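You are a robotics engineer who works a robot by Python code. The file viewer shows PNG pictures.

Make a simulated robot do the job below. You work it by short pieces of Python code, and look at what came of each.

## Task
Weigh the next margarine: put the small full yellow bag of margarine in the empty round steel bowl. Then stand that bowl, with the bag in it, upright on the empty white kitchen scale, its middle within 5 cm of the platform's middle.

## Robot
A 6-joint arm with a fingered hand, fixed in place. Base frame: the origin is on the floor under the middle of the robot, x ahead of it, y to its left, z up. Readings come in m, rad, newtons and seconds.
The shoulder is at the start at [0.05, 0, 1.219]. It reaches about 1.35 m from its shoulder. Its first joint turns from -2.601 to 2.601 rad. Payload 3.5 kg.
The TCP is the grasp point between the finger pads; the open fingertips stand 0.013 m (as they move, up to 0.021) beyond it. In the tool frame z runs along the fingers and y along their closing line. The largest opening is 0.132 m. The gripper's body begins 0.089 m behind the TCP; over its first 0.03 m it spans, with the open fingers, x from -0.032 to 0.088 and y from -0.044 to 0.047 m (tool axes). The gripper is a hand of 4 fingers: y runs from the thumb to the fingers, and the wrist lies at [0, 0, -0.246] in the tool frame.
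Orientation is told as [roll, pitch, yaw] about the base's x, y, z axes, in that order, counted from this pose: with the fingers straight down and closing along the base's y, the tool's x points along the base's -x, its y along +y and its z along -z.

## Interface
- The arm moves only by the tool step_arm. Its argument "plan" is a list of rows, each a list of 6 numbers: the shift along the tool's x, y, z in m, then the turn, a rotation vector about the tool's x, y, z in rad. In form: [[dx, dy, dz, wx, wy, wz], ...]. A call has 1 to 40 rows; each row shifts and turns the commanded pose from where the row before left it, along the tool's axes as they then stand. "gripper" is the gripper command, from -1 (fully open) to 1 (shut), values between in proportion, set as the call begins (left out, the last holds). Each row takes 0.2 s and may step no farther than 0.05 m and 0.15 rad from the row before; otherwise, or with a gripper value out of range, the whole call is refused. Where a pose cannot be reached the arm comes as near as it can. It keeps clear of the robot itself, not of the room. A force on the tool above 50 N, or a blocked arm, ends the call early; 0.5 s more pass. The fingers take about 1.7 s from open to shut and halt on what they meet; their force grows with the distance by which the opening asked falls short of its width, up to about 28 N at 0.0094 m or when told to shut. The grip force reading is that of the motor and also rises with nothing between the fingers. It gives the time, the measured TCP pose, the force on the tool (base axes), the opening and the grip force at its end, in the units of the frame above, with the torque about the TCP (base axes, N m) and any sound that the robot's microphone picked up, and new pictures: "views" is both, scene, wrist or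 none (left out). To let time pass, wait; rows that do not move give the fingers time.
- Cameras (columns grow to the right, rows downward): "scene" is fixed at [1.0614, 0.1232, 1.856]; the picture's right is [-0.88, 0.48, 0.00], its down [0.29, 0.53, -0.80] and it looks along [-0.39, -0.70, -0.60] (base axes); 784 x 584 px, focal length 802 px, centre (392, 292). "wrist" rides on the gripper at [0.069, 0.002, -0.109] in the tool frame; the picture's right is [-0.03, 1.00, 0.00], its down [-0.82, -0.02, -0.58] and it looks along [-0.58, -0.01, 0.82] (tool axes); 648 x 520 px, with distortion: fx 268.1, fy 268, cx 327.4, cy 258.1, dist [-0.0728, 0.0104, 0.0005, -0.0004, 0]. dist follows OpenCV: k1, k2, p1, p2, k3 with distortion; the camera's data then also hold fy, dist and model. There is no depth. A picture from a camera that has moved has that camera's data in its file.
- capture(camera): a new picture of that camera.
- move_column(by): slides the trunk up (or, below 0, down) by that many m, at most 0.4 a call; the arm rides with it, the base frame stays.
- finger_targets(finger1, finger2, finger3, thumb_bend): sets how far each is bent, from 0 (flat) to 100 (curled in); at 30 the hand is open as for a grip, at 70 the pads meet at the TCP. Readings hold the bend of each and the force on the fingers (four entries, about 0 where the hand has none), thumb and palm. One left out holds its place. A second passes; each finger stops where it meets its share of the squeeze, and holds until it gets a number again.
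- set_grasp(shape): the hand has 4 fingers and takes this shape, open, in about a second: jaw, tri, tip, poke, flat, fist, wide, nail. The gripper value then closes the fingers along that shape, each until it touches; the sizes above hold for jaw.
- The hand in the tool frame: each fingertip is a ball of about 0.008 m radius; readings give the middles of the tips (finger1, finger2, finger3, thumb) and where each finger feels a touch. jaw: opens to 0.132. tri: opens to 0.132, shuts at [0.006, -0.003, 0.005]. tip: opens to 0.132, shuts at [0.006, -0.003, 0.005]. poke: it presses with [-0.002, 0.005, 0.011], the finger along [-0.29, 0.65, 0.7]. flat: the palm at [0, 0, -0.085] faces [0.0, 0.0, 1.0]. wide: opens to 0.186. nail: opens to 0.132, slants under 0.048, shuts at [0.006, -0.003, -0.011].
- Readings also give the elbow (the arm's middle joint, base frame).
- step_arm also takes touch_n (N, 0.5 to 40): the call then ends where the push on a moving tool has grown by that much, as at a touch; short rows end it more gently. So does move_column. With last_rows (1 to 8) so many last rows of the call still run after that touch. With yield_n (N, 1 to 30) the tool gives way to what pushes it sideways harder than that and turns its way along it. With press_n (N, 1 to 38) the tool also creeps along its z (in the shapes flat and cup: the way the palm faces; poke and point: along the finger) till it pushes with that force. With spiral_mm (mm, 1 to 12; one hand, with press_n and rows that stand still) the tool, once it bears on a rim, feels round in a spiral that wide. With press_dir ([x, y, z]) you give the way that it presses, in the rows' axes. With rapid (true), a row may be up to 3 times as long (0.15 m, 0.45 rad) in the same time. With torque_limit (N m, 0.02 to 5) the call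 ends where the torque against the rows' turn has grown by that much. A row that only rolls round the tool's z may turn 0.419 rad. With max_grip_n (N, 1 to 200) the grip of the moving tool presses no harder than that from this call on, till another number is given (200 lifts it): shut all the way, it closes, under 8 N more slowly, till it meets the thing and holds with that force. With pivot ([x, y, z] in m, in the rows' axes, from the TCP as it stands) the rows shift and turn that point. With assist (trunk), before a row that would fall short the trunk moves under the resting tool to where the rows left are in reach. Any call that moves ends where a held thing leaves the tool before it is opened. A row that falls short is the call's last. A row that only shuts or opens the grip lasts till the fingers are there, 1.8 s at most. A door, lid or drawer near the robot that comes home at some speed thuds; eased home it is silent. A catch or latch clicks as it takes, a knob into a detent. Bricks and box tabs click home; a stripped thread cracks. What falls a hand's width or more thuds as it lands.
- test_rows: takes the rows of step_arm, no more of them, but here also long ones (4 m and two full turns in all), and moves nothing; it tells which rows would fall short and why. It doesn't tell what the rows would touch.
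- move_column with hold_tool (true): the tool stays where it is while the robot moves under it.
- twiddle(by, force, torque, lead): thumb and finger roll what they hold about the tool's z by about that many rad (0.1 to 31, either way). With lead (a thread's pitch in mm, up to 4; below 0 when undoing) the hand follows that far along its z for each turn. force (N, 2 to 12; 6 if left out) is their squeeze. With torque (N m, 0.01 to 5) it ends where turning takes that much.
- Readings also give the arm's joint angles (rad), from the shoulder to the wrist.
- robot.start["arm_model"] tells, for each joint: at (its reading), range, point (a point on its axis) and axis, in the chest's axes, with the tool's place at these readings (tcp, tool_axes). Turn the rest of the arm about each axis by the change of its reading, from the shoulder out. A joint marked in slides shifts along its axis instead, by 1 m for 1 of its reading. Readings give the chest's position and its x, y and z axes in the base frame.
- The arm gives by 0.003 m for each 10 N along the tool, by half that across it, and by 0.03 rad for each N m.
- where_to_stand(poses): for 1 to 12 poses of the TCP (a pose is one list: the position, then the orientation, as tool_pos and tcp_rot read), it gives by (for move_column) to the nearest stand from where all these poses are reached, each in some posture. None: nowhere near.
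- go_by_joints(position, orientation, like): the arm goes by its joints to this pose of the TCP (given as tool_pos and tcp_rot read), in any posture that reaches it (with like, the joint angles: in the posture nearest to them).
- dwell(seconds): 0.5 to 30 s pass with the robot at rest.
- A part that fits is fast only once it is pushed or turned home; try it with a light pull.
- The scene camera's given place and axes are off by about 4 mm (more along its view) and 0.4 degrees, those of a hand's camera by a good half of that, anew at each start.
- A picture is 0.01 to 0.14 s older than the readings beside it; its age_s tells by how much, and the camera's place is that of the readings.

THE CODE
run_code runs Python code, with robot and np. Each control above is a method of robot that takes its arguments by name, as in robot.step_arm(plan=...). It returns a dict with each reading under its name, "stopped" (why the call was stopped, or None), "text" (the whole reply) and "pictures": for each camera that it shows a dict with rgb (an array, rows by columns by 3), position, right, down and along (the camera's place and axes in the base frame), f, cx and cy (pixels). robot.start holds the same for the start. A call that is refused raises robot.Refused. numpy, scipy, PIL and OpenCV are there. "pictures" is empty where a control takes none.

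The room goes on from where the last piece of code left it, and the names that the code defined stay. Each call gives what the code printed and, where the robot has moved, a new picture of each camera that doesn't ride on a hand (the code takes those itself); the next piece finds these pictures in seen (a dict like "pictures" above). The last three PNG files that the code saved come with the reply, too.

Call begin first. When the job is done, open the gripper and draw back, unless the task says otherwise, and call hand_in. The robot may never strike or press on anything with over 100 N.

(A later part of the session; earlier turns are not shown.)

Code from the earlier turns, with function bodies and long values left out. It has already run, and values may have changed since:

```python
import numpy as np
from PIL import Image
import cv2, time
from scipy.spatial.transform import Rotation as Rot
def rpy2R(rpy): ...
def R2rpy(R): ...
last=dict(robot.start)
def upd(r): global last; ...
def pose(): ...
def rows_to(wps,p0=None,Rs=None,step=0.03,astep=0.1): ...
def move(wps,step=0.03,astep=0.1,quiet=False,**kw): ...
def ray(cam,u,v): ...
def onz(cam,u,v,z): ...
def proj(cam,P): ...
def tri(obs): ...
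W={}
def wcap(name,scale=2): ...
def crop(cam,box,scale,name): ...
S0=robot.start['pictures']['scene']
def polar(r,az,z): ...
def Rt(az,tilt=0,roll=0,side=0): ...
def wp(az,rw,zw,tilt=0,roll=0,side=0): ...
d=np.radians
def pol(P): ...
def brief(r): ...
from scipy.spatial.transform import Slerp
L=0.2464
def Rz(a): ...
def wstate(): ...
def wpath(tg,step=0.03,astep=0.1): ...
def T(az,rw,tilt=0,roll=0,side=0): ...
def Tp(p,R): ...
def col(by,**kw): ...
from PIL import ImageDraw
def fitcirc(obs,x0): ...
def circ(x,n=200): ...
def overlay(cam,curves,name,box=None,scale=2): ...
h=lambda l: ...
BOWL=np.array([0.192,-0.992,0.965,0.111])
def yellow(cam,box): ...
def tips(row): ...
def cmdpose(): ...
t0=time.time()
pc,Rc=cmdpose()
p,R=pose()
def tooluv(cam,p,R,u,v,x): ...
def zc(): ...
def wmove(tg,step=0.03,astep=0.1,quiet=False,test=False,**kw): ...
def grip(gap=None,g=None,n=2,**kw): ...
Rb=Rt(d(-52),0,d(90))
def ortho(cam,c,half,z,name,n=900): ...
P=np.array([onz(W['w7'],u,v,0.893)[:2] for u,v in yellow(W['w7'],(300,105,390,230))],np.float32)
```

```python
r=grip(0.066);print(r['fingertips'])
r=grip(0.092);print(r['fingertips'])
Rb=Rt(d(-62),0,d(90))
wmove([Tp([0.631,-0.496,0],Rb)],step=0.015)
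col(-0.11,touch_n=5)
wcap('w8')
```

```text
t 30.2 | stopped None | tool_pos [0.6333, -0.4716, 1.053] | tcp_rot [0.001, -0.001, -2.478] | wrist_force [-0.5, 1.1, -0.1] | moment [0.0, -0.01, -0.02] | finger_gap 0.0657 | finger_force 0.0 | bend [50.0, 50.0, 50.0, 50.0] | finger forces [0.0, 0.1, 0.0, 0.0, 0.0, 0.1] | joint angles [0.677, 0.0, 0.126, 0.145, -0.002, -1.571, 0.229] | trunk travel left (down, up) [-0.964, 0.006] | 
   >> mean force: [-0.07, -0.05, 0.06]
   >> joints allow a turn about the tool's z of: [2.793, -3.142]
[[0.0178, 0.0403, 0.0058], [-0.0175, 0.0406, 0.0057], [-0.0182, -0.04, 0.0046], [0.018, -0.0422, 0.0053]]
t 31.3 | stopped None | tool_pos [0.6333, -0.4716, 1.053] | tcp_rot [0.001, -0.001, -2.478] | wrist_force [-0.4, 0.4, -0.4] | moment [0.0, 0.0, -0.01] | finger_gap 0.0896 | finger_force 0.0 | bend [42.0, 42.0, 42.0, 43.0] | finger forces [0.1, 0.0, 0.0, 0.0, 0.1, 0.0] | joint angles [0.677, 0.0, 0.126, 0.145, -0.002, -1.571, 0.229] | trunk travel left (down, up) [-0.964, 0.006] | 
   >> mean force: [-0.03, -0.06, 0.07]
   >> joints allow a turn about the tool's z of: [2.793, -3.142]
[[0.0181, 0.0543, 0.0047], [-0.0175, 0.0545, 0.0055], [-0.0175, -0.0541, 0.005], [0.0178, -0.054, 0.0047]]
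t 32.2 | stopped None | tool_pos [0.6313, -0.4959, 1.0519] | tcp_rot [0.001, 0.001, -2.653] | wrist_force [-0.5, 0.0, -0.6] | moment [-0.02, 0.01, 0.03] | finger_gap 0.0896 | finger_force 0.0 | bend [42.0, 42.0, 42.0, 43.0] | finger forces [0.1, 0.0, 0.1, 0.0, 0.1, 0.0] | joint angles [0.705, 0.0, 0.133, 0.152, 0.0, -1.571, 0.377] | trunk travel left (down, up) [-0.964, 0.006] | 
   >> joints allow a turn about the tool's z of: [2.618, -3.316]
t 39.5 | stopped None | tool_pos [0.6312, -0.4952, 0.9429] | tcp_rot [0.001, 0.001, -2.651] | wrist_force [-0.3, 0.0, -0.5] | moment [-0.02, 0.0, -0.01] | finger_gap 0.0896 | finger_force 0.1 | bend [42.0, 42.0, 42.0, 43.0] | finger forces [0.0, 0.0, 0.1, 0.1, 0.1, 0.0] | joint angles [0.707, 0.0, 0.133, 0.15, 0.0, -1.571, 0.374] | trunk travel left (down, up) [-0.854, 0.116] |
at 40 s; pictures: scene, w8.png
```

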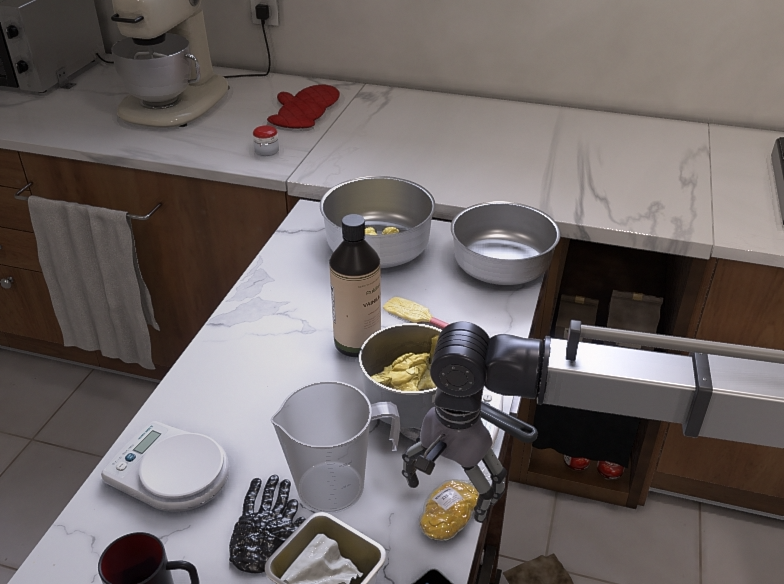

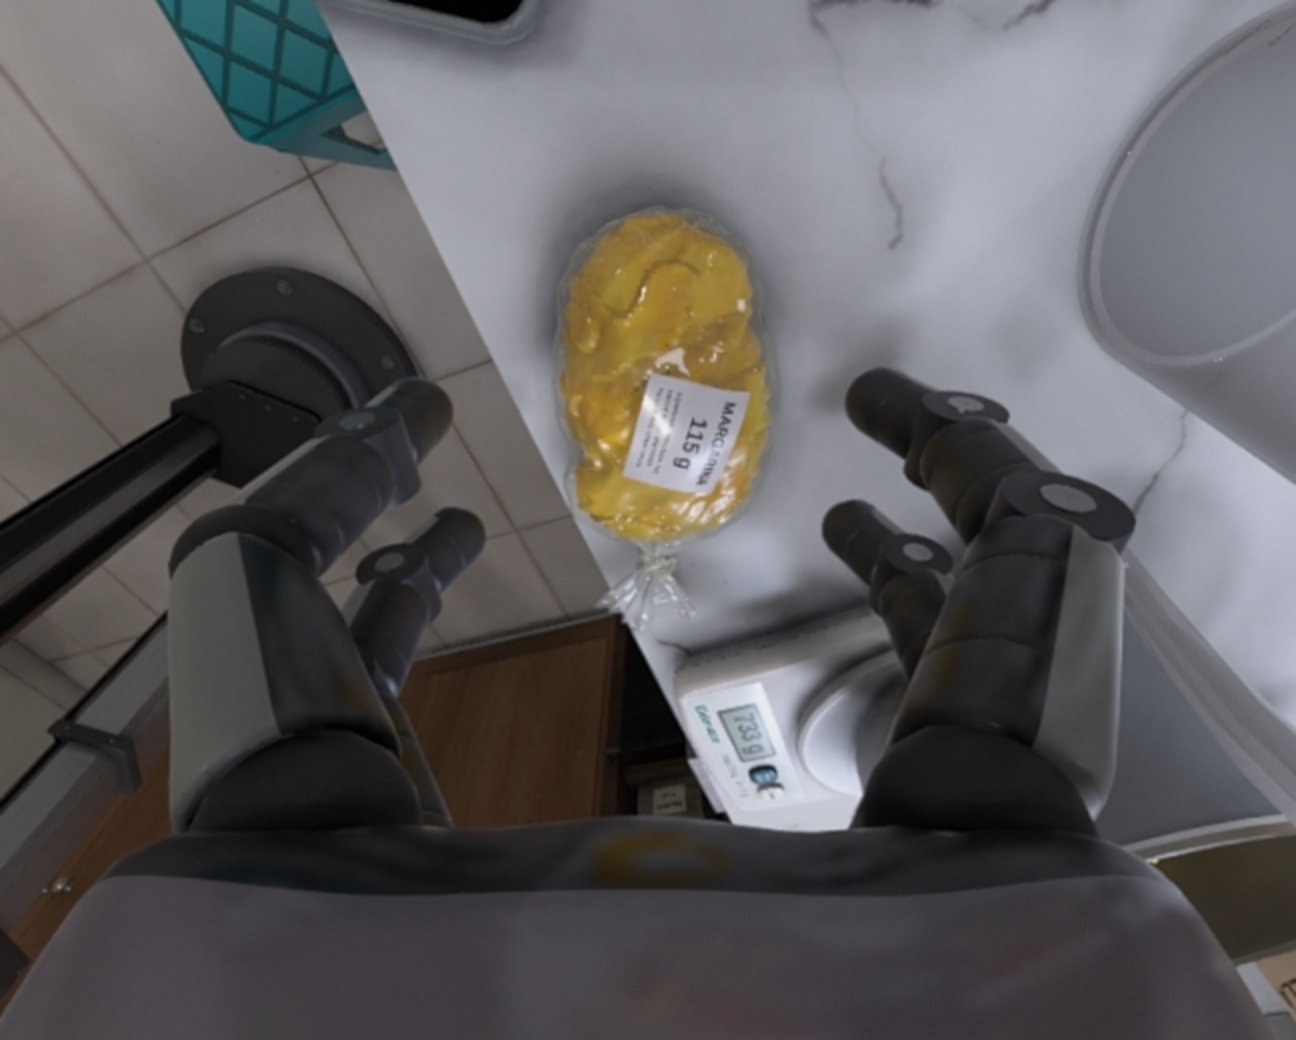

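```python
print('vein',tri([(W['w7'],848/2,276/2),(W['w3'],796/2,243/2),(W['w8'],893/2,246/2)]))
print('label c',tri([(W['w7'],749/2,349/2),(W['w8'],750/2,392/2)]))
print('label c2',tri([(W['w7'],697/2,327/2),(W['w8'],651/2,373/2)]))
ortho(W['w8'],(0.63,-0.495),0.1,0.890,'c1.png')
col(-0.035,touch_n=3)
col(-0.018,touch_n=2)
wcap('w9')
```

```text
vein (array([ 0.7039, -0.5391,  0.8783]), [0.00060337616686245, 0.0005802252441679068, 0.0004855860701761168])
label c (array([ 0.6491, -0.5184,  0.8966]), [0.0005253253799658951, 0.0005253253799658743])
label c2 (array([ 0.6436, -0.488 ,  0.9051]), [0.0001393572740424212, 0.00013935727404243293])
t 42.2 | stopped None | tool_pos [0.6309, -0.4974, 0.9071] | tcp_rot [0.001, 0.001, -2.651] | wrist_force [0.1, -0.4, 0.1] | moment [-0.02, -0.02, -0.01] | finger_gap 0.0896 | finger_force 0.0 | bend [42.0, 42.0, 42.0, 43.0] | finger forces [0.0, 0.0, 0.1, 0.1, 0.0, 0.0] | joint angles [0.707, 0.0, 0.133, 0.15, 0.0, -1.571, 0.374] | trunk travel left (down, up) [-0.819, 0.151] | 
t 43.9 | stopped the force on the tool changed by as much as was asked; the commanded pose is now the measured one | tool_pos [0.6301, -0.4962, 0.8929] | tcp_rot [0.006, 0.0, -2.649] | wrist_force [0.1, -0.2, 0.5] | moment [0.01, 0.0, 0.02] | finger_gap 0.0897 | finger_force 0.0 | bend [42.0, 42.0, 42.0, 43.0] | finger forces [0.0, 0.0, 0.0, 0.0, 0.0, 0.1] | joint angles [0.705, 0.0, 0.133, 0.15, -0.002, -1.566, 0.375] | trunk travel left (down, up) [-0.805, 0.165] | 
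   >> stopped: the force on the tool changed by as much as was asked; the commanded pose is now the measured one
at 44 s; pictures: scene, c1.png, w9.png
```

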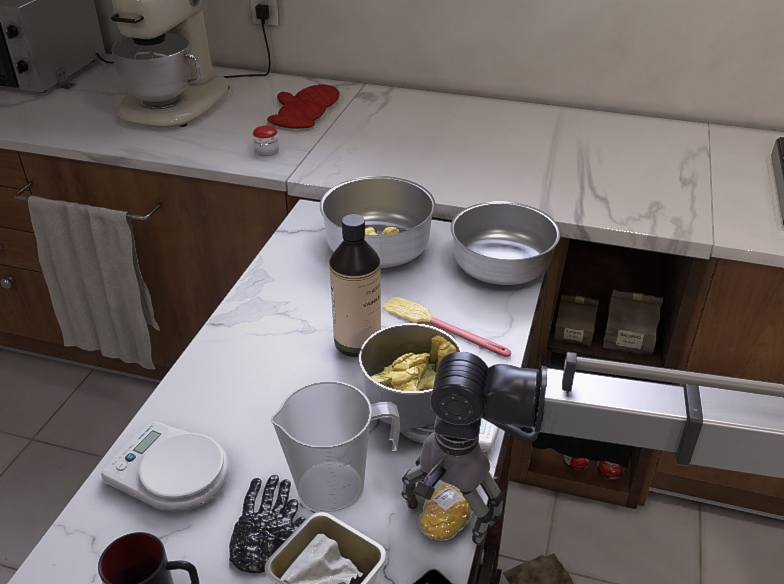

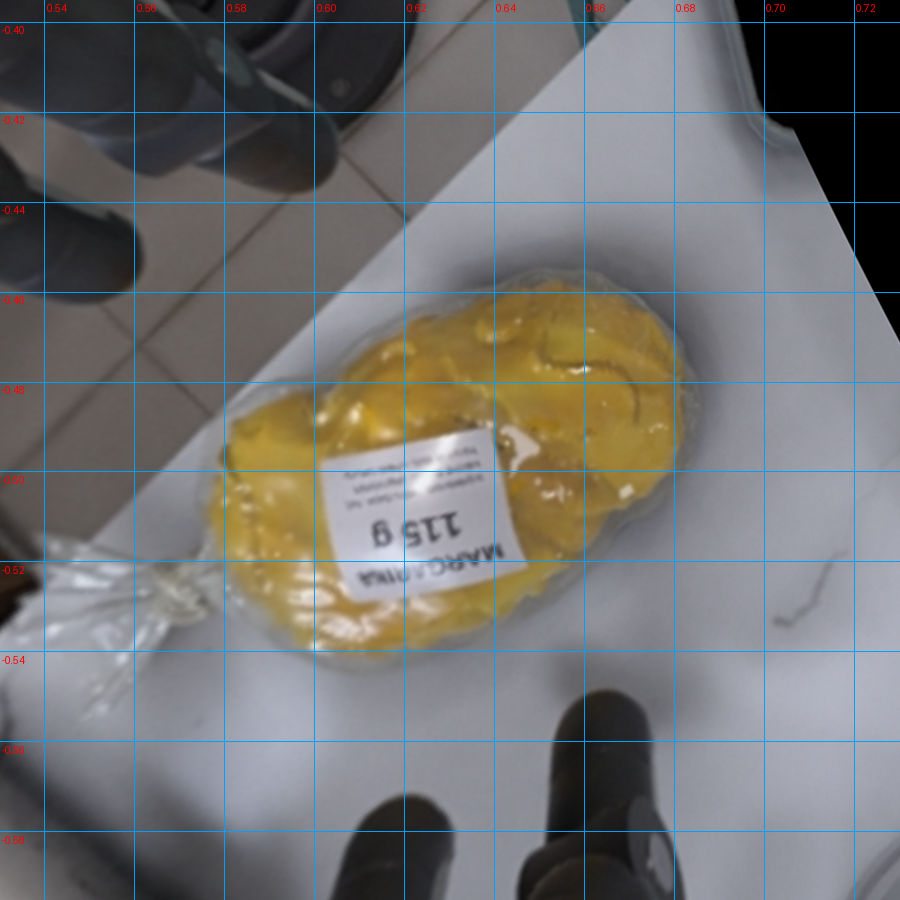

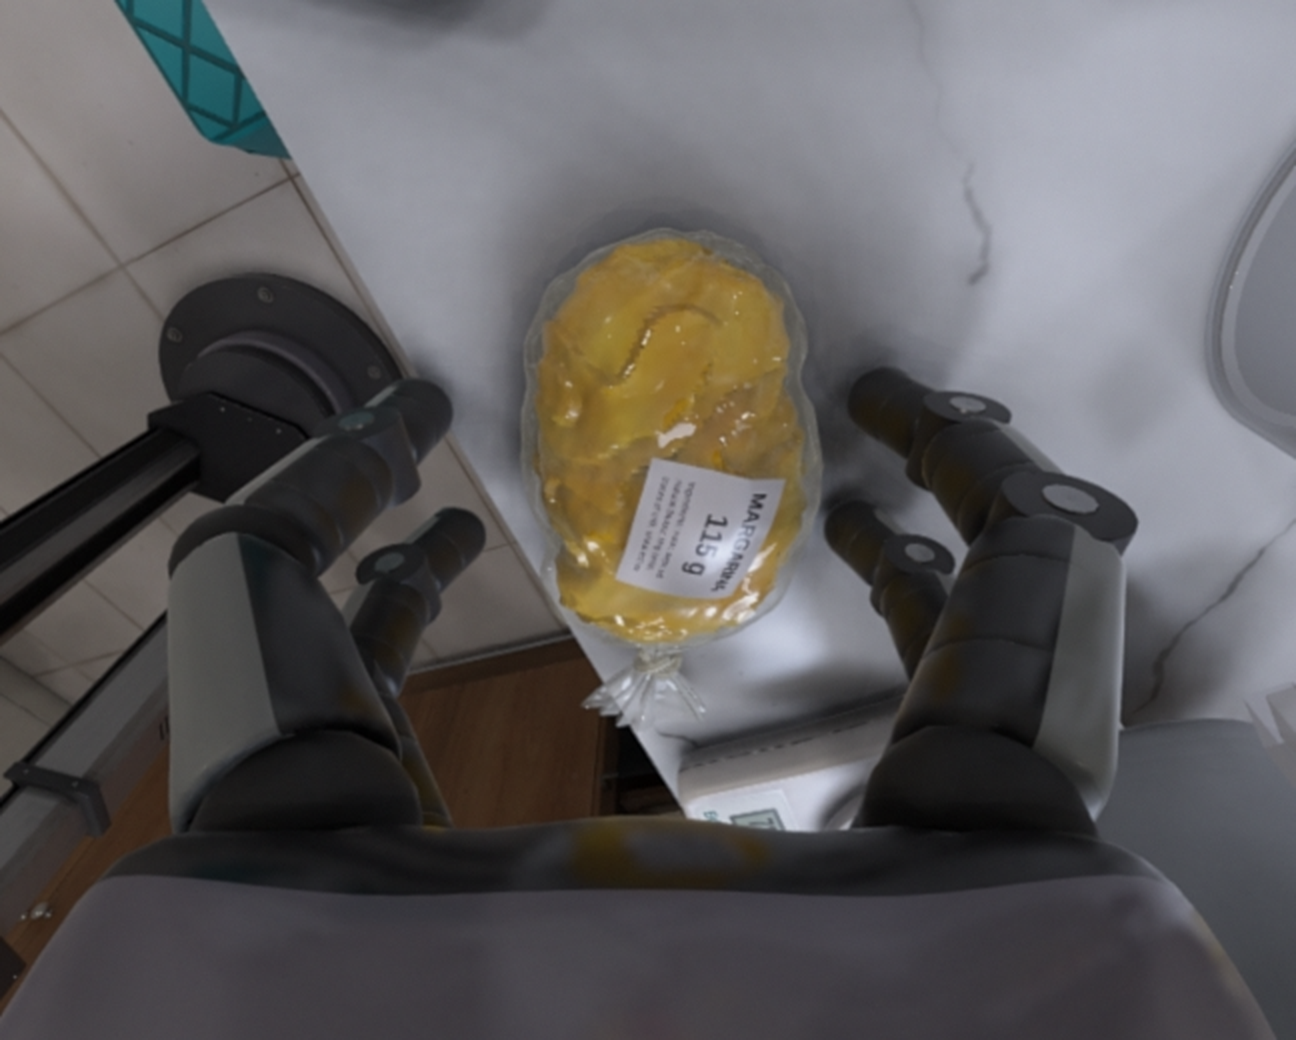

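```python
col(0.002)
r=upd(robot.step_arm(plan=[[0,0.003,0,0,0,0]]));brief(r)
r=grip(g=1,n=3,max_grip_n=12);print(r['fingertips'])
wcap('w10')
col(0.02)
r=upd(robot.dwell(seconds=1));brief(r)
wcap('w11')
```

```text
t 44.5 | stopped None | tool_pos [0.6302, -0.4959, 0.896] | tcp_rot [0.001, 0.001, -2.651] | wrist_force [0.3, -0.3, 0.5] | moment [0.01, 0.01, -0.03] | finger_gap 0.0898 | finger_force 0.1 | bend [42.0, 42.0, 42.0, 43.0] | finger forces [0.1, 0.0, 0.0, 0.0, 0.0, 0.0] | joint angles [0.707, 0.0, 0.133, 0.15, -0.002, -1.571, 0.374] | trunk travel left (down, up) [-0.807, 0.163] | 
t 45.0 | stopped None | tool_pos [0.6317, -0.4997, 0.8951] | tcp_rot [-0.001, 0.001, -2.651] | wrist_force [-0.3, 0.4, -0.3] | moment [0.0, 0.0, 0.02] | finger_gap 0.0898 | finger_force 0.0 | bend [42.0, 42.0, 42.0, 43.0] | finger forces [0.0, 0.1, 0.1, 0.0, 0.0, 0.0] | joint angles [0.709, 0.0, 0.134, 0.152, 0.0, -1.571, 0.372] | trunk travel left (down, up) [-0.807, 0.163] | 
   >> joints allow a turn about the tool's z of: [2.618, -3.316]
t 47.5 | stopped None | tool_pos [0.6316, -0.4995, 0.895] | tcp_rot [-0.001, 0.001, -2.651] | wrist_force [0.4, -0.3, -0.2] | moment [-0.02, 0.01, -0.04] | finger_gap 0.053 | finger_force 12.2 | bend [55.0, 52.0, 54.0, 54.0] | finger forces [0.0, 0.1, 0.0, 0.0, 0.0, 0.1] | joint angles [0.709, 0.0, 0.134, 0.152, 0.0, -1.571, 0.372] | trunk travel left (down, up) [-0.807, 0.163] | 
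   >> mean force: [0.09, -0.16, 0.12]
   >> joints allow a turn about the tool's z of: [2.618, -3.316]
[[0.0178, 0.0331, 0.005], [-0.0179, 0.0379, 0.0048], [-0.0177, -0.0337, 0.0045], [0.019, -0.0327, 0.0047]]
t 48.5 | stopped None | tool_pos [0.6331, -0.4985, 0.9171] | tcp_rot [-0.001, 0.001, -2.651] | wrist_force [-0.7, 0.6, -0.9] | moment [0.03, -0.01, -0.03] | finger_gap 0.0462 | finger_force 12.1 | bend [57.0, 55.0, 57.0, 56.0] | finger forces [0.0, 0.0, 0.1, 0.1, 0.0, 0.0] | joint angles [0.709, 0.0, 0.134, 0.152, 0.0, -1.571, 0.372] | trunk travel left (down, up) [-0.827, 0.143] | 
t 49.5 | stopped None | tool_pos [0.6331, -0.4985, 0.9167] | tcp_rot [-0.001, 0.001, -2.651] | wrist_force [0.1, 0.1, -1.3] | moment [-0.01, -0.01, 0.01] | finger_gap 0.0412 | finger_force 11.8 | bend [59.0, 57.0, 58.0, 58.0] | finger forces [0.0, 0.0, 0.0, 0.0, 0.0, 0.0] | joint angles [0.709, 0.0, 0.134, 0.152, 0.0, -1.571, 0.372] | trunk travel left (down, up) [-0.827, 0.143] | 
   >> mean force: [0.01, -0.12, -1.53]
at 49 s; pictures: scene, w10.png, w11.png
```

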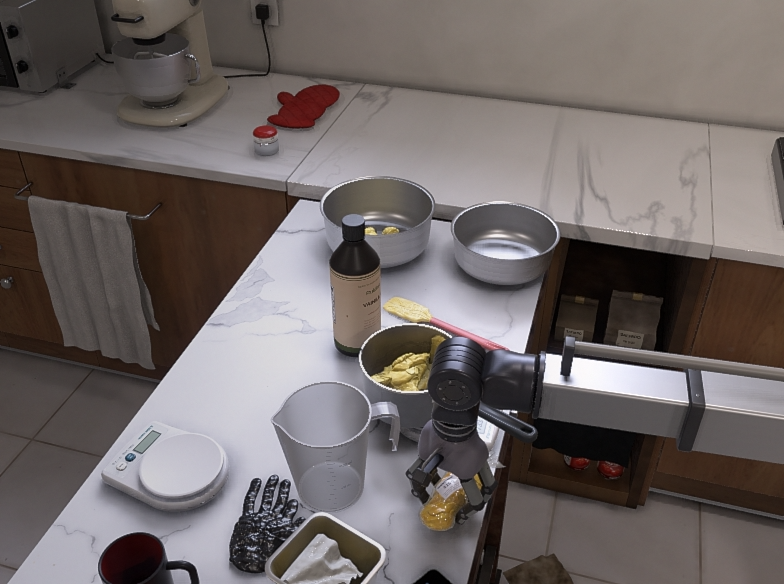

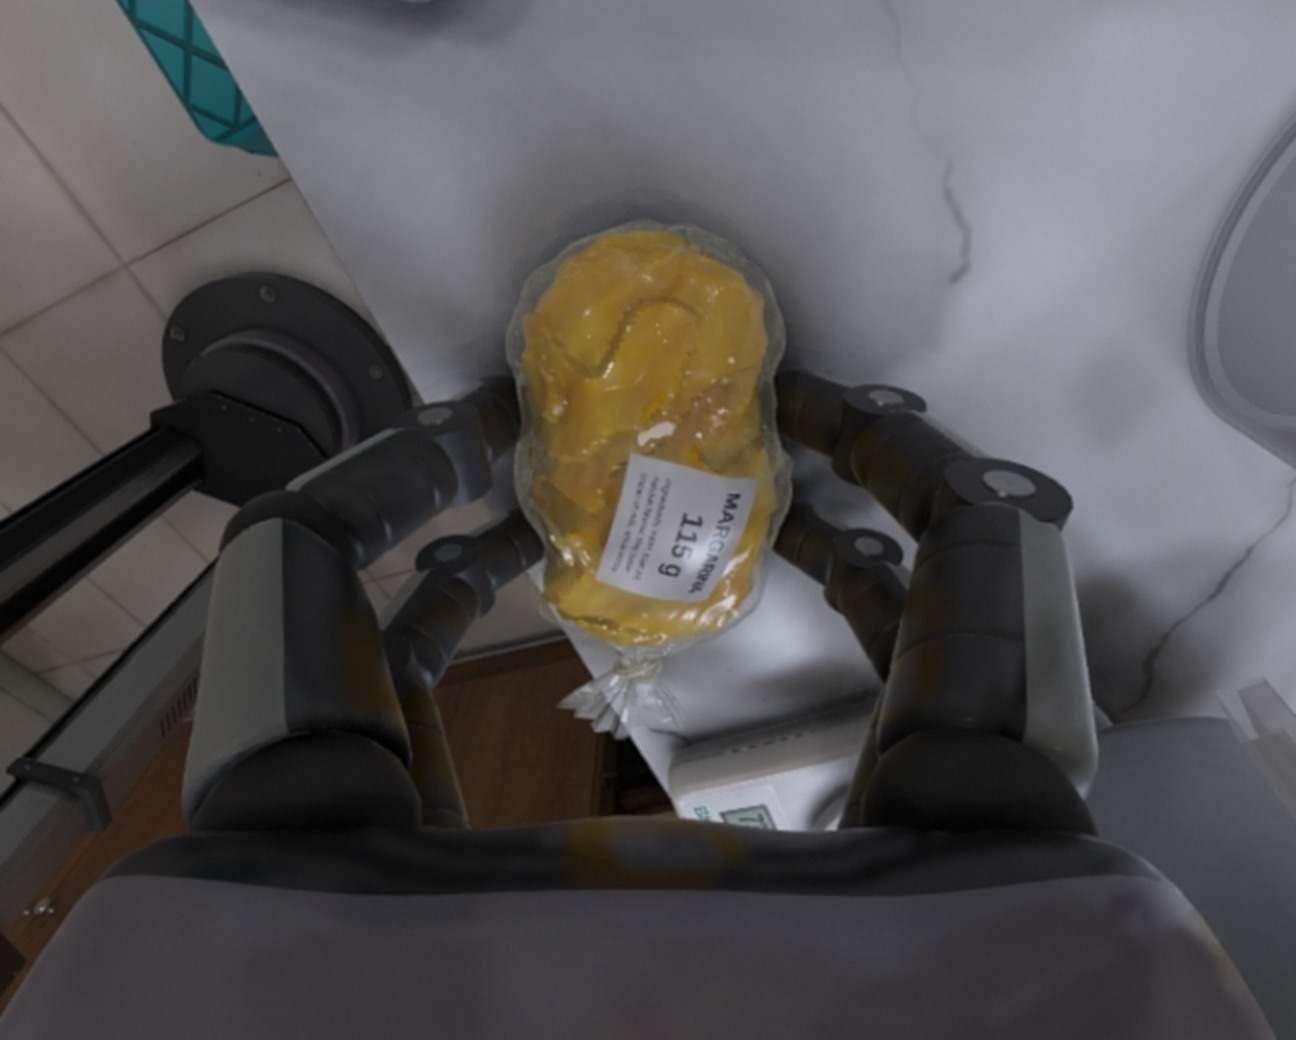

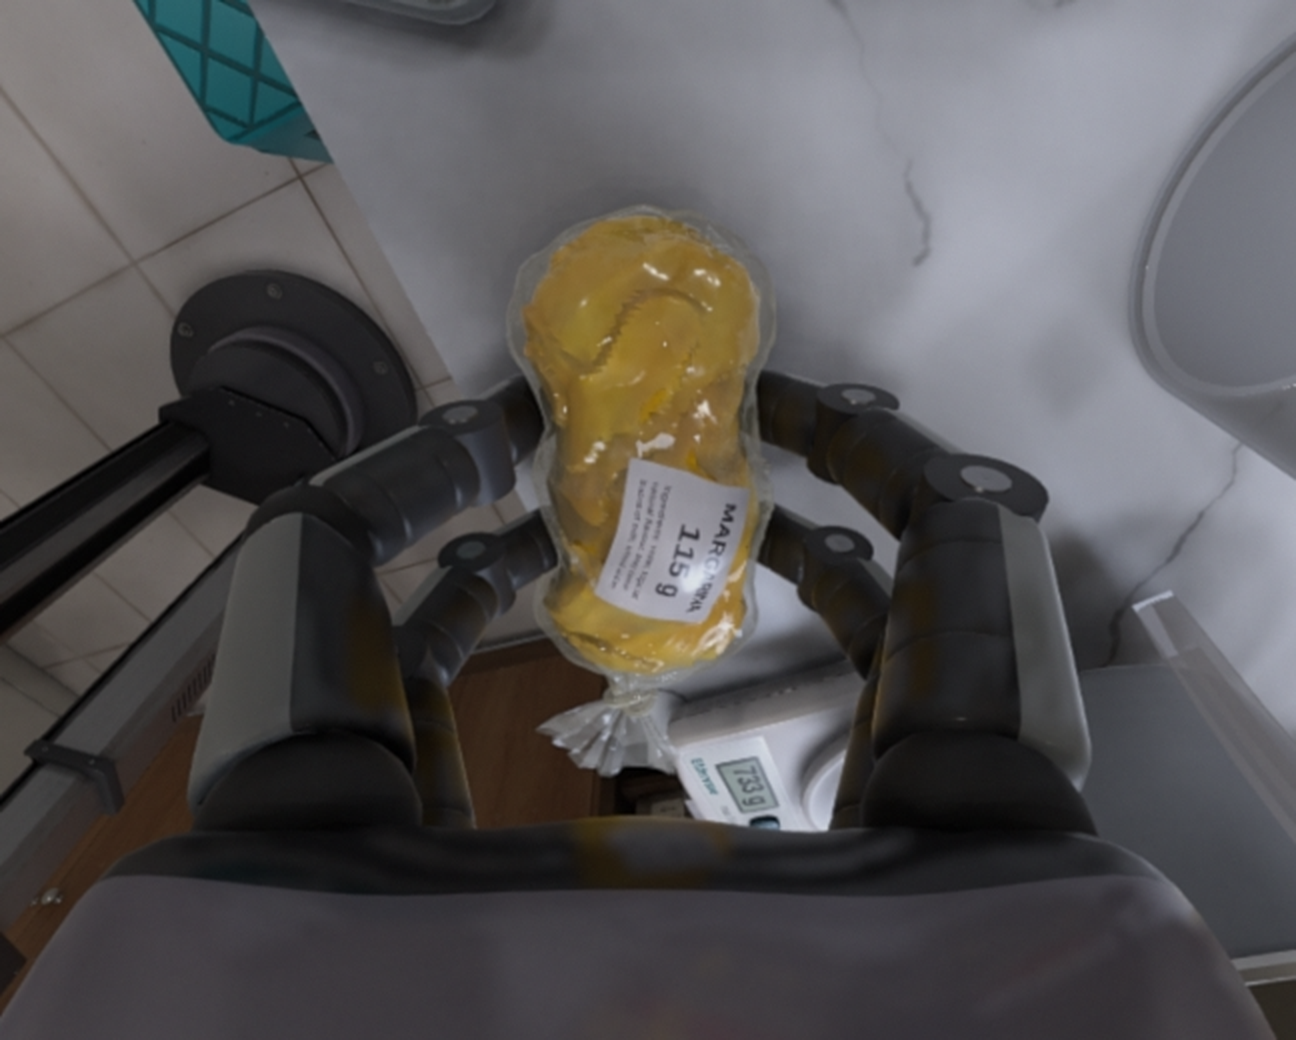

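```python
r=upd(robot.step_arm(plan=[[0]*6]*2,max_grip_n=5));brief(r)
r=upd(robot.dwell(seconds=1.5));brief(r);print(r['fingertips'])
wcap('w12')
```

```text
t 50.4 | stopped None | tool_pos [0.6331, -0.4985, 0.9167] | tcp_rot [-0.001, 0.001, -2.651] | wrist_force [0.2, -0.1, -1.2] | moment [-0.05, 0.0, -0.04] | finger_gap 0.0407 | finger_force 5.3 | bend [59.0, 57.0, 58.0, 58.0] | finger forces [0.0, 0.0, 0.1, 0.0, 0.0, 0.0] | joint angles [0.709, 0.0, 0.134, 0.152, 0.0, -1.571, 0.372] | trunk travel left (down, up) [-0.827, 0.143] | 
   >> mean force: [0.07, 0.06, -1.19]
   >> joints allow a turn about the tool's z of: [2.618, -3.316]
t 51.9 | stopped None | tool_pos [0.6331, -0.4985, 0.9167] | tcp_rot [-0.001, 0.001, -2.651] | wrist_force [0.4, -0.3, -1.2] | moment [0.01, -0.01, 0.0] | finger_gap 0.0403 | finger_force 4.9 | bend [59.0, 57.0, 58.0, 58.0] | finger forces [0.0, 0.0, 0.1, 0.1, 0.0, 0.1] | joint angles [0.709, 0.0, 0.134, 0.152, 0.0, -1.571, 0.372] | trunk travel left (down, up) [-0.827, 0.143] | 
   >> mean force: [-0.01, -0.07, -1.14]
[[0.0187, 0.027, 0.0048], [-0.0178, 0.0298, 0.005], [-0.0177, -0.0272, 0.0048], [0.0175, -0.0266, 0.0053]]
at 52 s; pictures: scene, w12.png
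```

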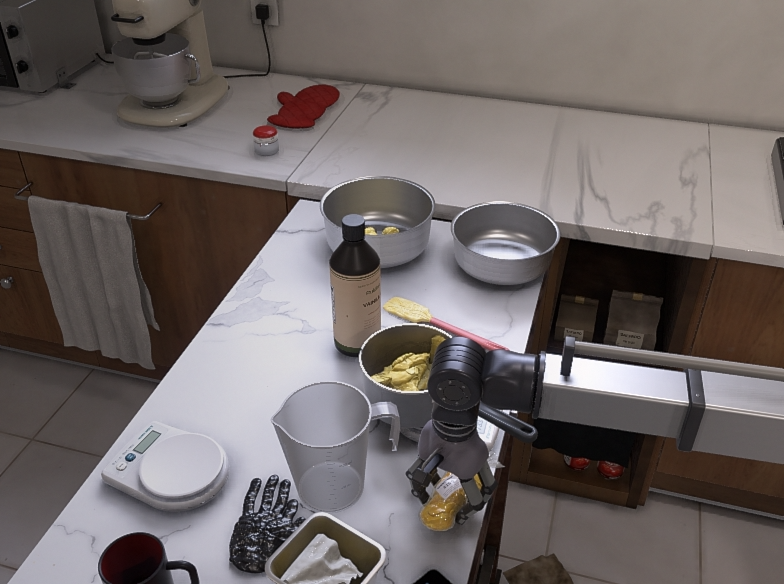

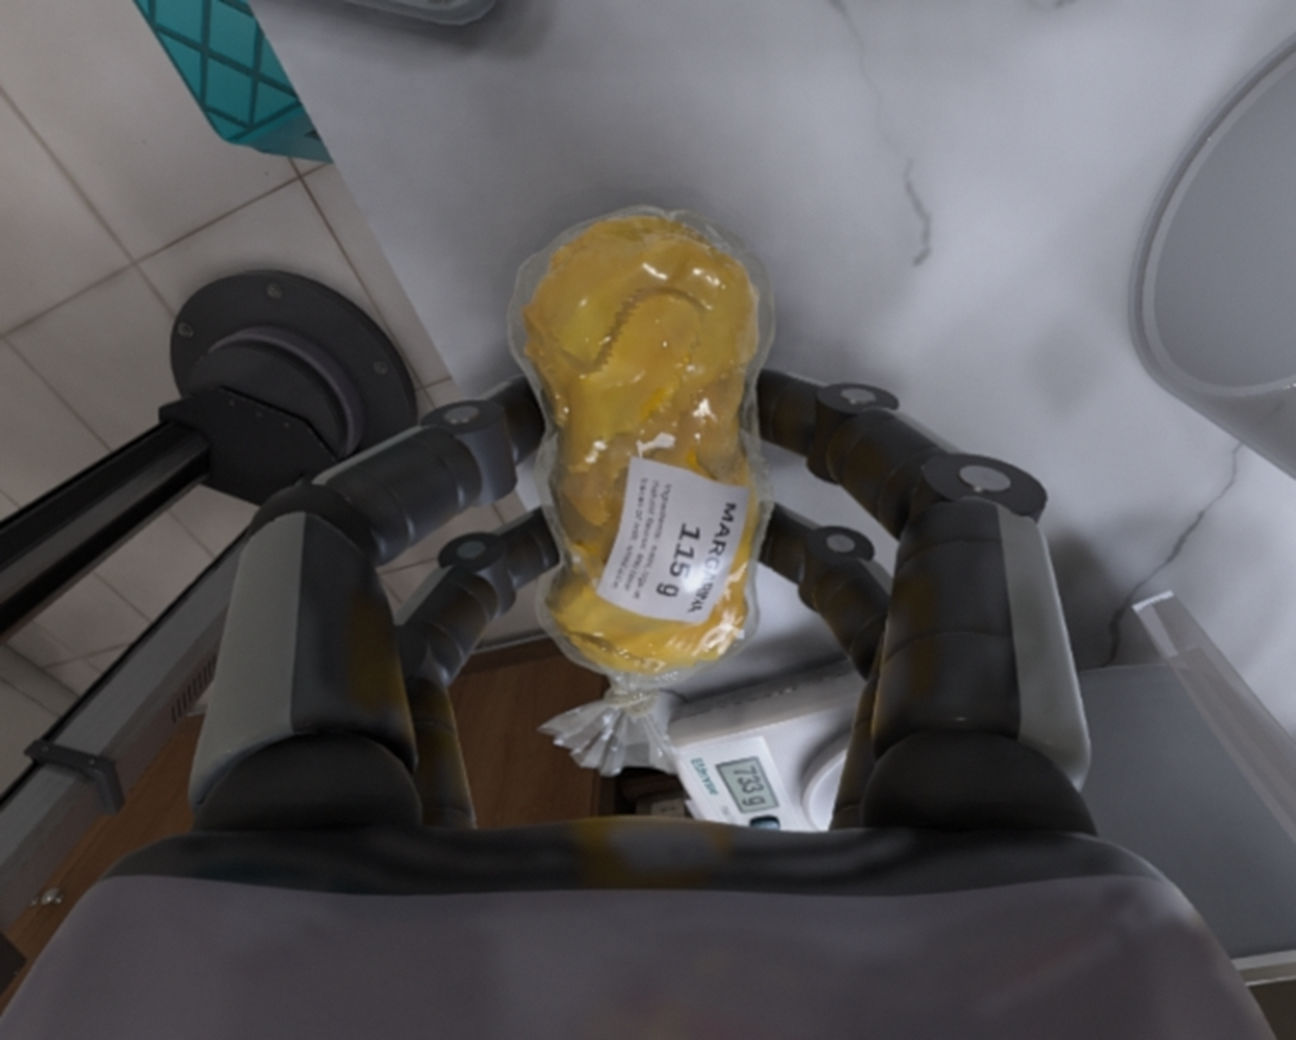

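```python
wmove([Tp([0.668,-0.478,0],Rb)],step=0.012)
col(0.142)
wmove([T(-39,0.70,25,90)],step=0.015,astep=0.06)
wcap('w13')
```

```text
t 53.2 | stopped None | tool_pos [0.6682, -0.478, 0.9154] | tcp_rot [-0.001, -0.001, -2.651] | wrist_force [0.0, 0.4, -0.9] | moment [-0.02, 0.02, 0.01] | finger_gap 0.0403 | finger_force 5.2 | bend [59.0, 57.0, 58.0, 58.0] | finger forces [0.0, 0.1, 0.0, 0.0, 0.1, 0.0] | joint angles [0.658, 0.0, 0.143, 0.159, -0.002, -1.571, 0.422] | trunk travel left (down, up) [-0.827, 0.143] | 
   >> joints allow a turn about the tool's z of: [2.443, -3.316]
t 55.1 | stopped None | tool_pos [0.6675, -0.4788, 1.058] | tcp_rot [-0.001, 0.001, -2.651] | wrist_force [0.1, 0.5, 0.0] | moment [0.01, 0.0, 0.01] | finger_gap 0.0403 | finger_force 4.7 | bend [59.0, 57.0, 58.0, 58.0] | finger forces [0.0, 0.1, 0.0, 0.0, 0.0, 0.0] | joint angles [0.658, 0.0, 0.143, 0.159, 0.0, -1.571, 0.422] | trunk travel left (down, up) [-0.969, 0.001] | 
t 58.0 | stopped None | tool_pos [0.6749, -0.506, 1.0804] | tcp_rot [0.432, -0.004, -2.25] | wrist_force [-0.2, -0.3, -1.1] | moment [-0.02, 0.0, -0.02] | finger_gap 0.0403 | finger_force 4.9 | bend [59.0, 57.0, 58.0, 58.0] | finger forces [0.0, 0.1, 0.0, 0.0, 0.0, 0.0] | joint angles [0.681, 0.0, 0.103, 0.119, -0.003, -1.136, 0.0] | trunk travel left (down, up) [-0.969, 0.001] | 
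   >> joints allow a turn about the tool's z of: [2.967, -2.967]
at 58 s; pictures: scene, w13.png
```

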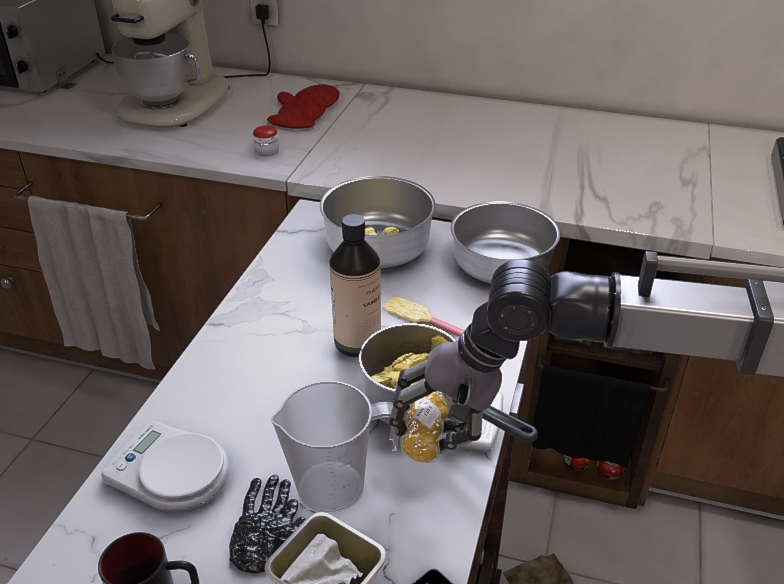

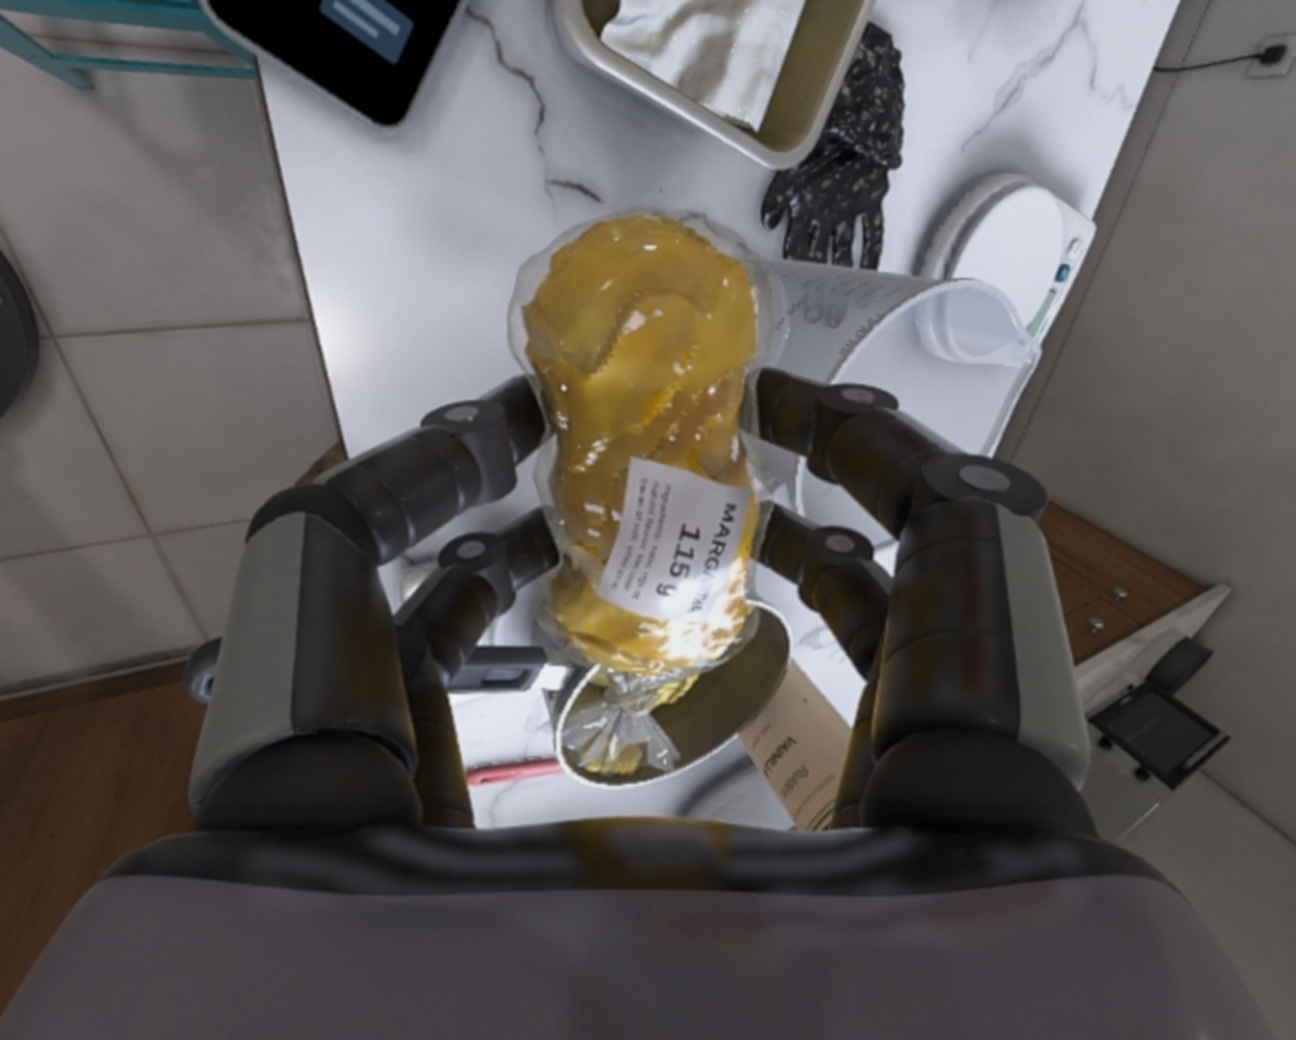

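```python
azb=np.arctan2(BOWL[1],BOWL[0]-.05);er=np.array([np.cos(azb),np.sin(azb),0]);et=np.array([-er[1],er[0],0])
Rp=Rt(azb,0,d(90));Pb=np.array([BOWL[0],BOWL[1],0])+0.015*et-0.008*er
wmove([T(-55,0.71,25,90),T(-70,0.76,25,90),T(-78,0.88,12,90),Tp(Pb,Rp)],step=0.02,astep=0.06)
wcap('w14')
```

```text
t 59.9 | stopped None | tool_pos [0.6013, -0.5916, 1.0802] | tcp_rot [0.435, -0.004, -2.392] | wrist_force [-0.3, 0.9, 0.0] | moment [0.02, 0.0, 0.0] | finger_gap 0.0403 | finger_force 4.5 | bend [59.0, 57.0, 58.0, 58.0] | finger forces [0.1, 0.0, 0.0, 0.0, 0.0, 0.0] | joint angles [0.819, 0.0, 0.105, 0.12, -0.005, -1.136, 0.005] | trunk travel left (down, up) [-0.969, 0.001] | 
   >> out of reach, approached as far as the arm can: row 7 (row 7: the arm can't take that pose from this posture; short by 0.019 m and 0.017 rad)
   >> joints allow a turn about the tool's z of: [2.967, -2.967]
at 60 s; pictures: scene, w14.png
```

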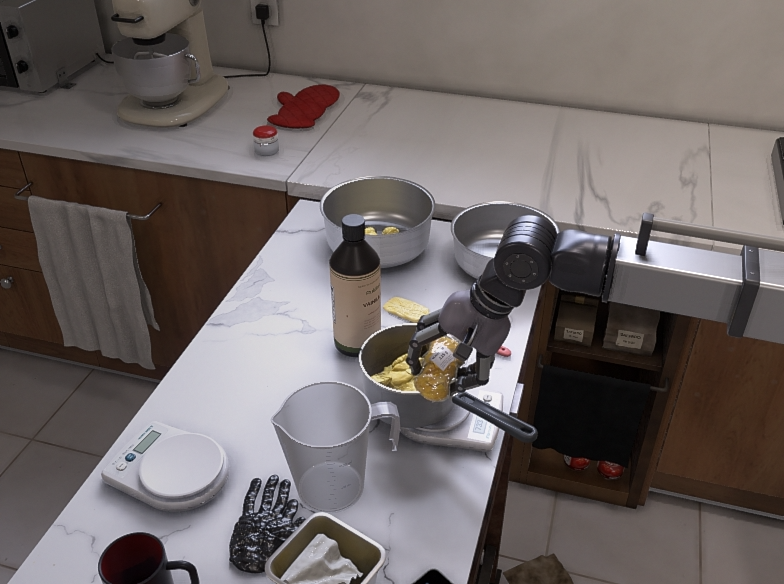

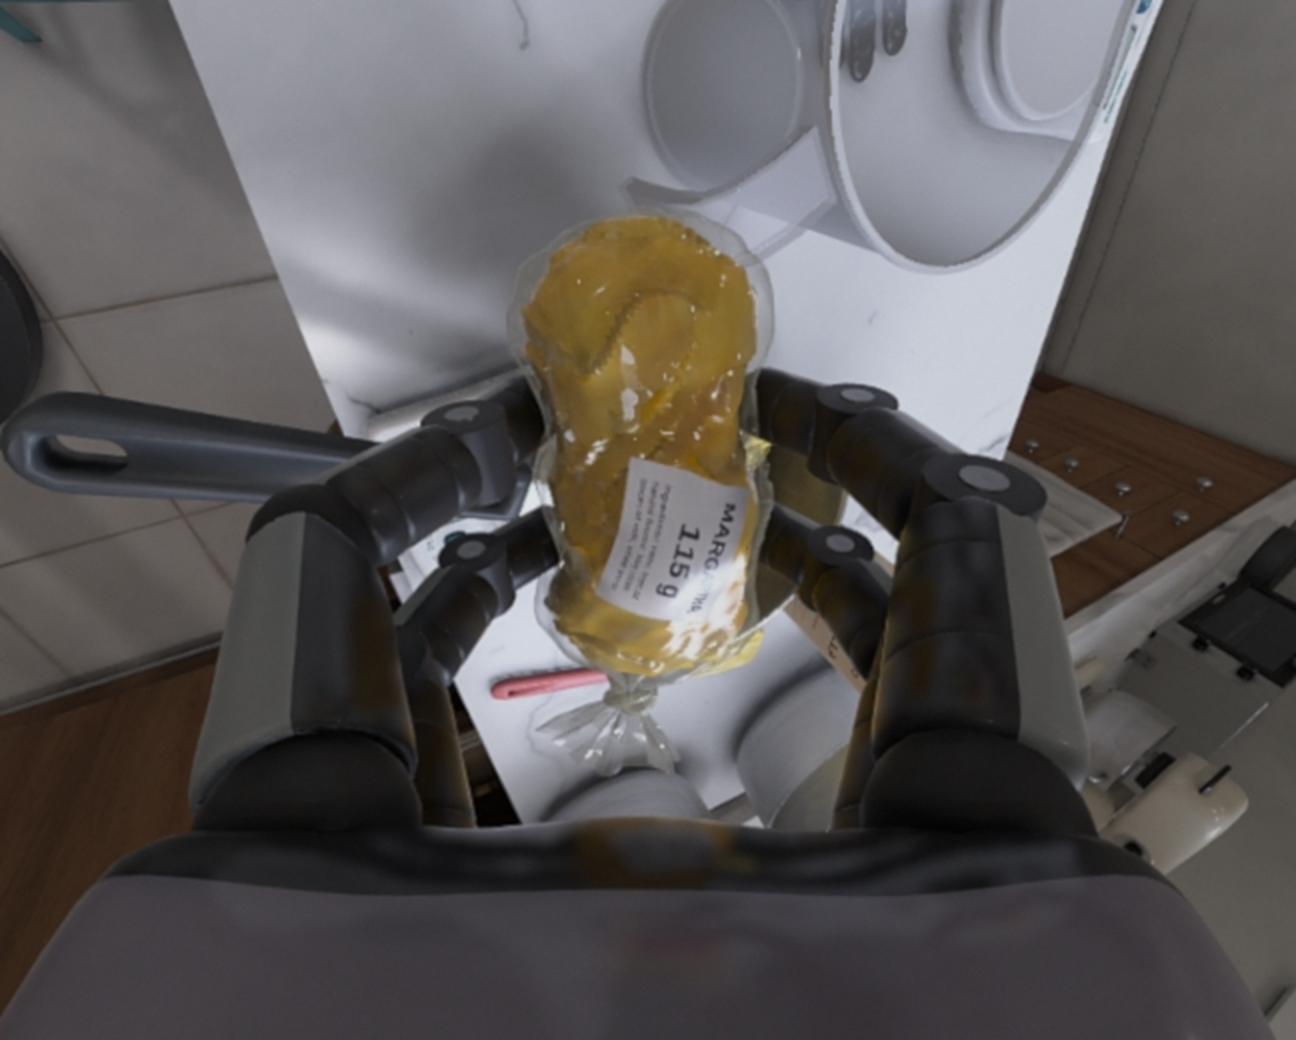

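```python
def plan(tg,p0,Rs,zw,step=0.03,astep=0.1):
    wc=p0-L*Rs[:,2]
    az,rw,R=np.arctan2(wc[1],wc[0]-.05),np.hypot(wc[0]-.05,wc[1]),Rs; out=[]
    for (az1,rw1,R1) in tg:
        sl=Slerp([0,1],Rot.from_matrix([Rz(-az)@R,Rz(-az1)@R1]))
        def f(s):
            a=az+(az1-az)*s;Rr=Rz(a)@sl(s).as_matrix();return polar(rw+(rw1-rw)*s,a,zw)+L*Rr[:,2],Rr
        ps=[f(s) for s in np.linspace(0,1,21)]
        ln=max(np.linalg.norm(ps[i+1][0]-ps[i][0]) for i in range(20))*20
        an=max(Rot.from_matrix(ps[i][1].T@ps[i+1][1]).magnitude() for i in range(20))*20
        n=int(max(1,np.ceil(ln/step),np.ceil(an/astep)))
        out+=[f((i+1)/n) for i in range(n)]
        az,rw,R=az1,rw1,R1
    return rows_to(out,p0=p0,Rs=Rs,step=0.049,astep=0.149)
p0,Rs=cmdpose();print(p0-L*Rs[:,2],zc(),R2rpy(Rs),last['tcp_rot'])
tg=[T(-55,0.71,25,90),T(-70,0.76,25,90),T(-78,0.88,12,90),Tp(Pb,Rp)]
for dz in [-0.003,-0.002,-0.001,0,0.001,0.002,0.003]:
    rows=plan(tg,p0,Rs,zc()+dz,0.02,0.06)
    print(dz,len(rows),robot.test_rows(plan=rows[:40])['text'].split('\n')[0][:260])
```

```text
[ 0.5311 -0.5159  1.3063] 1.3035 [ 0.4338  0.0004 -2.3913] [0.435, -0.004, -2.392]
-0.003 31 would fall short: row 1 (row 1: the arm can't take that pose from this posture; short by 0.011 m and 0.017 rad; no clear posture reaches the last pose from here; with assist the robot looks for a place from which the rows are in reach)
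-0.002 31 would fall short: row 1 (row 1: the arm can't take that pose from this posture; short by 0.01 m and 0.017 rad; no clear posture reaches the last pose from here; with assist the robot looks for a place from which the rows are in reach)
-0.001 31 would fall short: row 1 (row 1: the arm can't take that pose from this posture; short by 0.01 m and 0.017 rad; no clear posture reaches the last pose from here; with assist the robot looks for a place from which the rows are in reach)
0 31 every row is in reach
0.001 31 every row is in reach
0.002 31 every row is in reach
0.003 31 would fall short: row 16 (row 16: the arm can't take that pose from this posture; short by 0.01 m and 0.017 rad; no clear posture reaches the last pose from here; with assist the robot looks for a place from which the rows are in reach)
at 60 s; pictures: scene
```

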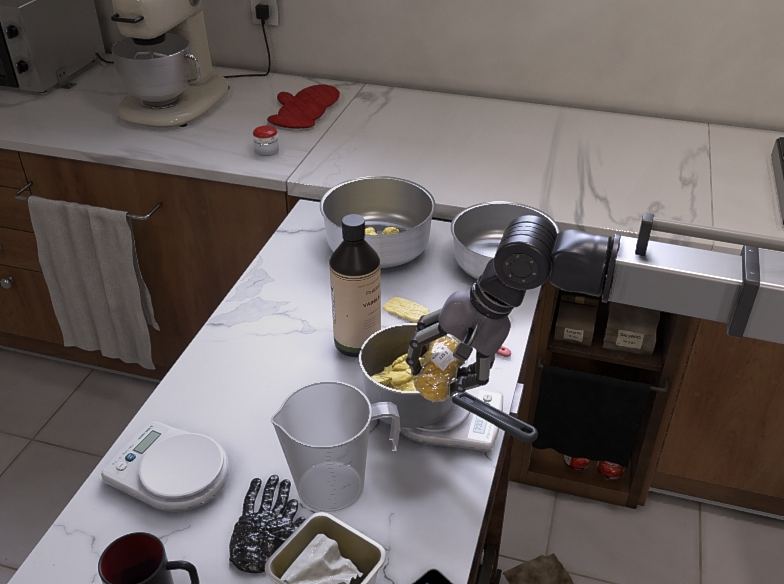

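```python
def wmove(tg,step=0.03,astep=0.1,quiet=False,**kw):
    p0,Rs=cmdpose(); ok=[]
    for dz in [-0.001,0,0.001,0.002,0.003]:
        rows=plan(tg,p0,Rs,zc()+dz,step,astep); assert len(rows)<=40,len(rows)
        t=robot.test_rows(plan=rows)['text']
        if 'every row is in reach' in t: ok.append(dz)
    if not ok: raise RuntimeError(t)
    dz=float(np.mean(ok)); rows=plan(tg,p0,Rs,zc()+dz,step,astep)
    r=upd(robot.step_arm(plan=rows,**kw))
    if not quiet: print('ok dz',ok); brief(r)
    if r['stopped'] or 'out of reach' in r['text']: raise RuntimeError('move ended early')
    return r
wmove(tg,step=0.02,astep=0.06)
wcap('w15')
```

```text
ok dz [0, 0.001, 0.002]
t 66.2 | stopped None | tool_pos [0.2206, -0.9539, 1.0591] | tcp_rot [0.081, 0.005, -2.976] | wrist_force [0.4, -1.0, -0.5] | moment [-0.03, 0.03, -0.02] | finger_gap 0.0403 | finger_force 4.8 | bend [59.0, 57.0, 58.0, 58.0] | finger forces [0.0, 0.1, 0.0, 0.1, 0.0, 0.0] | joint angles [1.393, 0.0, 0.227, 0.241, 0.002, -1.489, 0.01] | trunk travel left (down, up) [-0.969, 0.001] | 
   >> out of reach, approached as far as the arm can: row 30 (row 30: the arm can't take that pose from this posture; short by 0.017 m and 0.035 rad)
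   >> joints allow a turn about the tool's z of: [2.967, -2.967]
Traceback (most recent call last):
  File "code22", line 14, in <module>
    wmove(tg,step=0.02,astep=0.06)
    ~~~~~^^^^^^^^^^^^^^^^^^^^^^^^^
  File "code22", line 12, in wmove
    if r['stopped'] or 'out of reach' in r['text']: raise RuntimeError('move ended early')
                                                    ^^^^^^^^^^^^^^^^^^^^^^^^^^^^^^^^^^^^^^
RuntimeError: move ended early
at 66 s; pictures: scene
```

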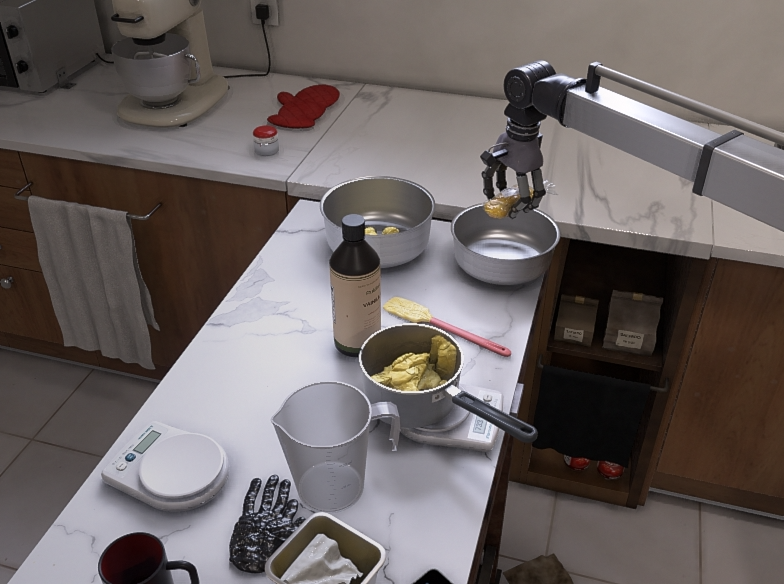

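```python
def go(t,step=0.02,astep=0.06,tries=4,**kw):
    for i in range(tries):
        try: return wmove([t],step=step,astep=astep,quiet=True,**kw)
        except RuntimeError as e:
            print('short:',str(e)[:200],last['stopped'],last['tool_pos'])
            if last['stopped']: raise
    raise RuntimeError('not reached')
brief(go(Tp(Pb,Rp)))
col(-0.06,touch_n=3)
wcap('w15')
overlay(W['w15'],[circ(BOWL,150)],'w15.png')
```

```text
t 67.1 | stopped None | tool_pos [0.2059, -0.9817, 1.0566] | tcp_rot [0.001, 0.002, -2.998] | wrist_force [0.0, 0.1, -1.2] | moment [0.05, 0.01, 0.0] | finger_gap 0.0403 | finger_force 4.7 | bend [59.0, 57.0, 58.0, 58.0] | finger forces [0.1, 0.1, 0.0, 0.0, 0.0, 0.1] | joint angles [1.414, 0.0, 0.25, 0.264, 0.003, -1.569, 0.014] | trunk travel left (down, up) [-0.969, 0.001] | 
   >> joints allow a turn about the tool's z of: [2.967, -2.967]
t 71.4 | stopped None | tool_pos [0.2056, -0.9829, 0.9981] | tcp_rot [0.001, 0.002, -2.998] | wrist_force [0.6, -0.3, -1.3] | moment [-0.02, 0.02, -0.03] | finger_gap 0.0403 | finger_force 5.3 | bend [59.0, 57.0, 58.0, 58.0] | finger forces [0.0, 0.1, 0.0, 0.0, 0.0, 0.0] | joint angles [1.414, 0.0, 0.25, 0.264, 0.003, -1.569, 0.014] | trunk travel left (down, up) [-0.909, 0.061] |
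at 71 s; pictures: scene, w15.png
```

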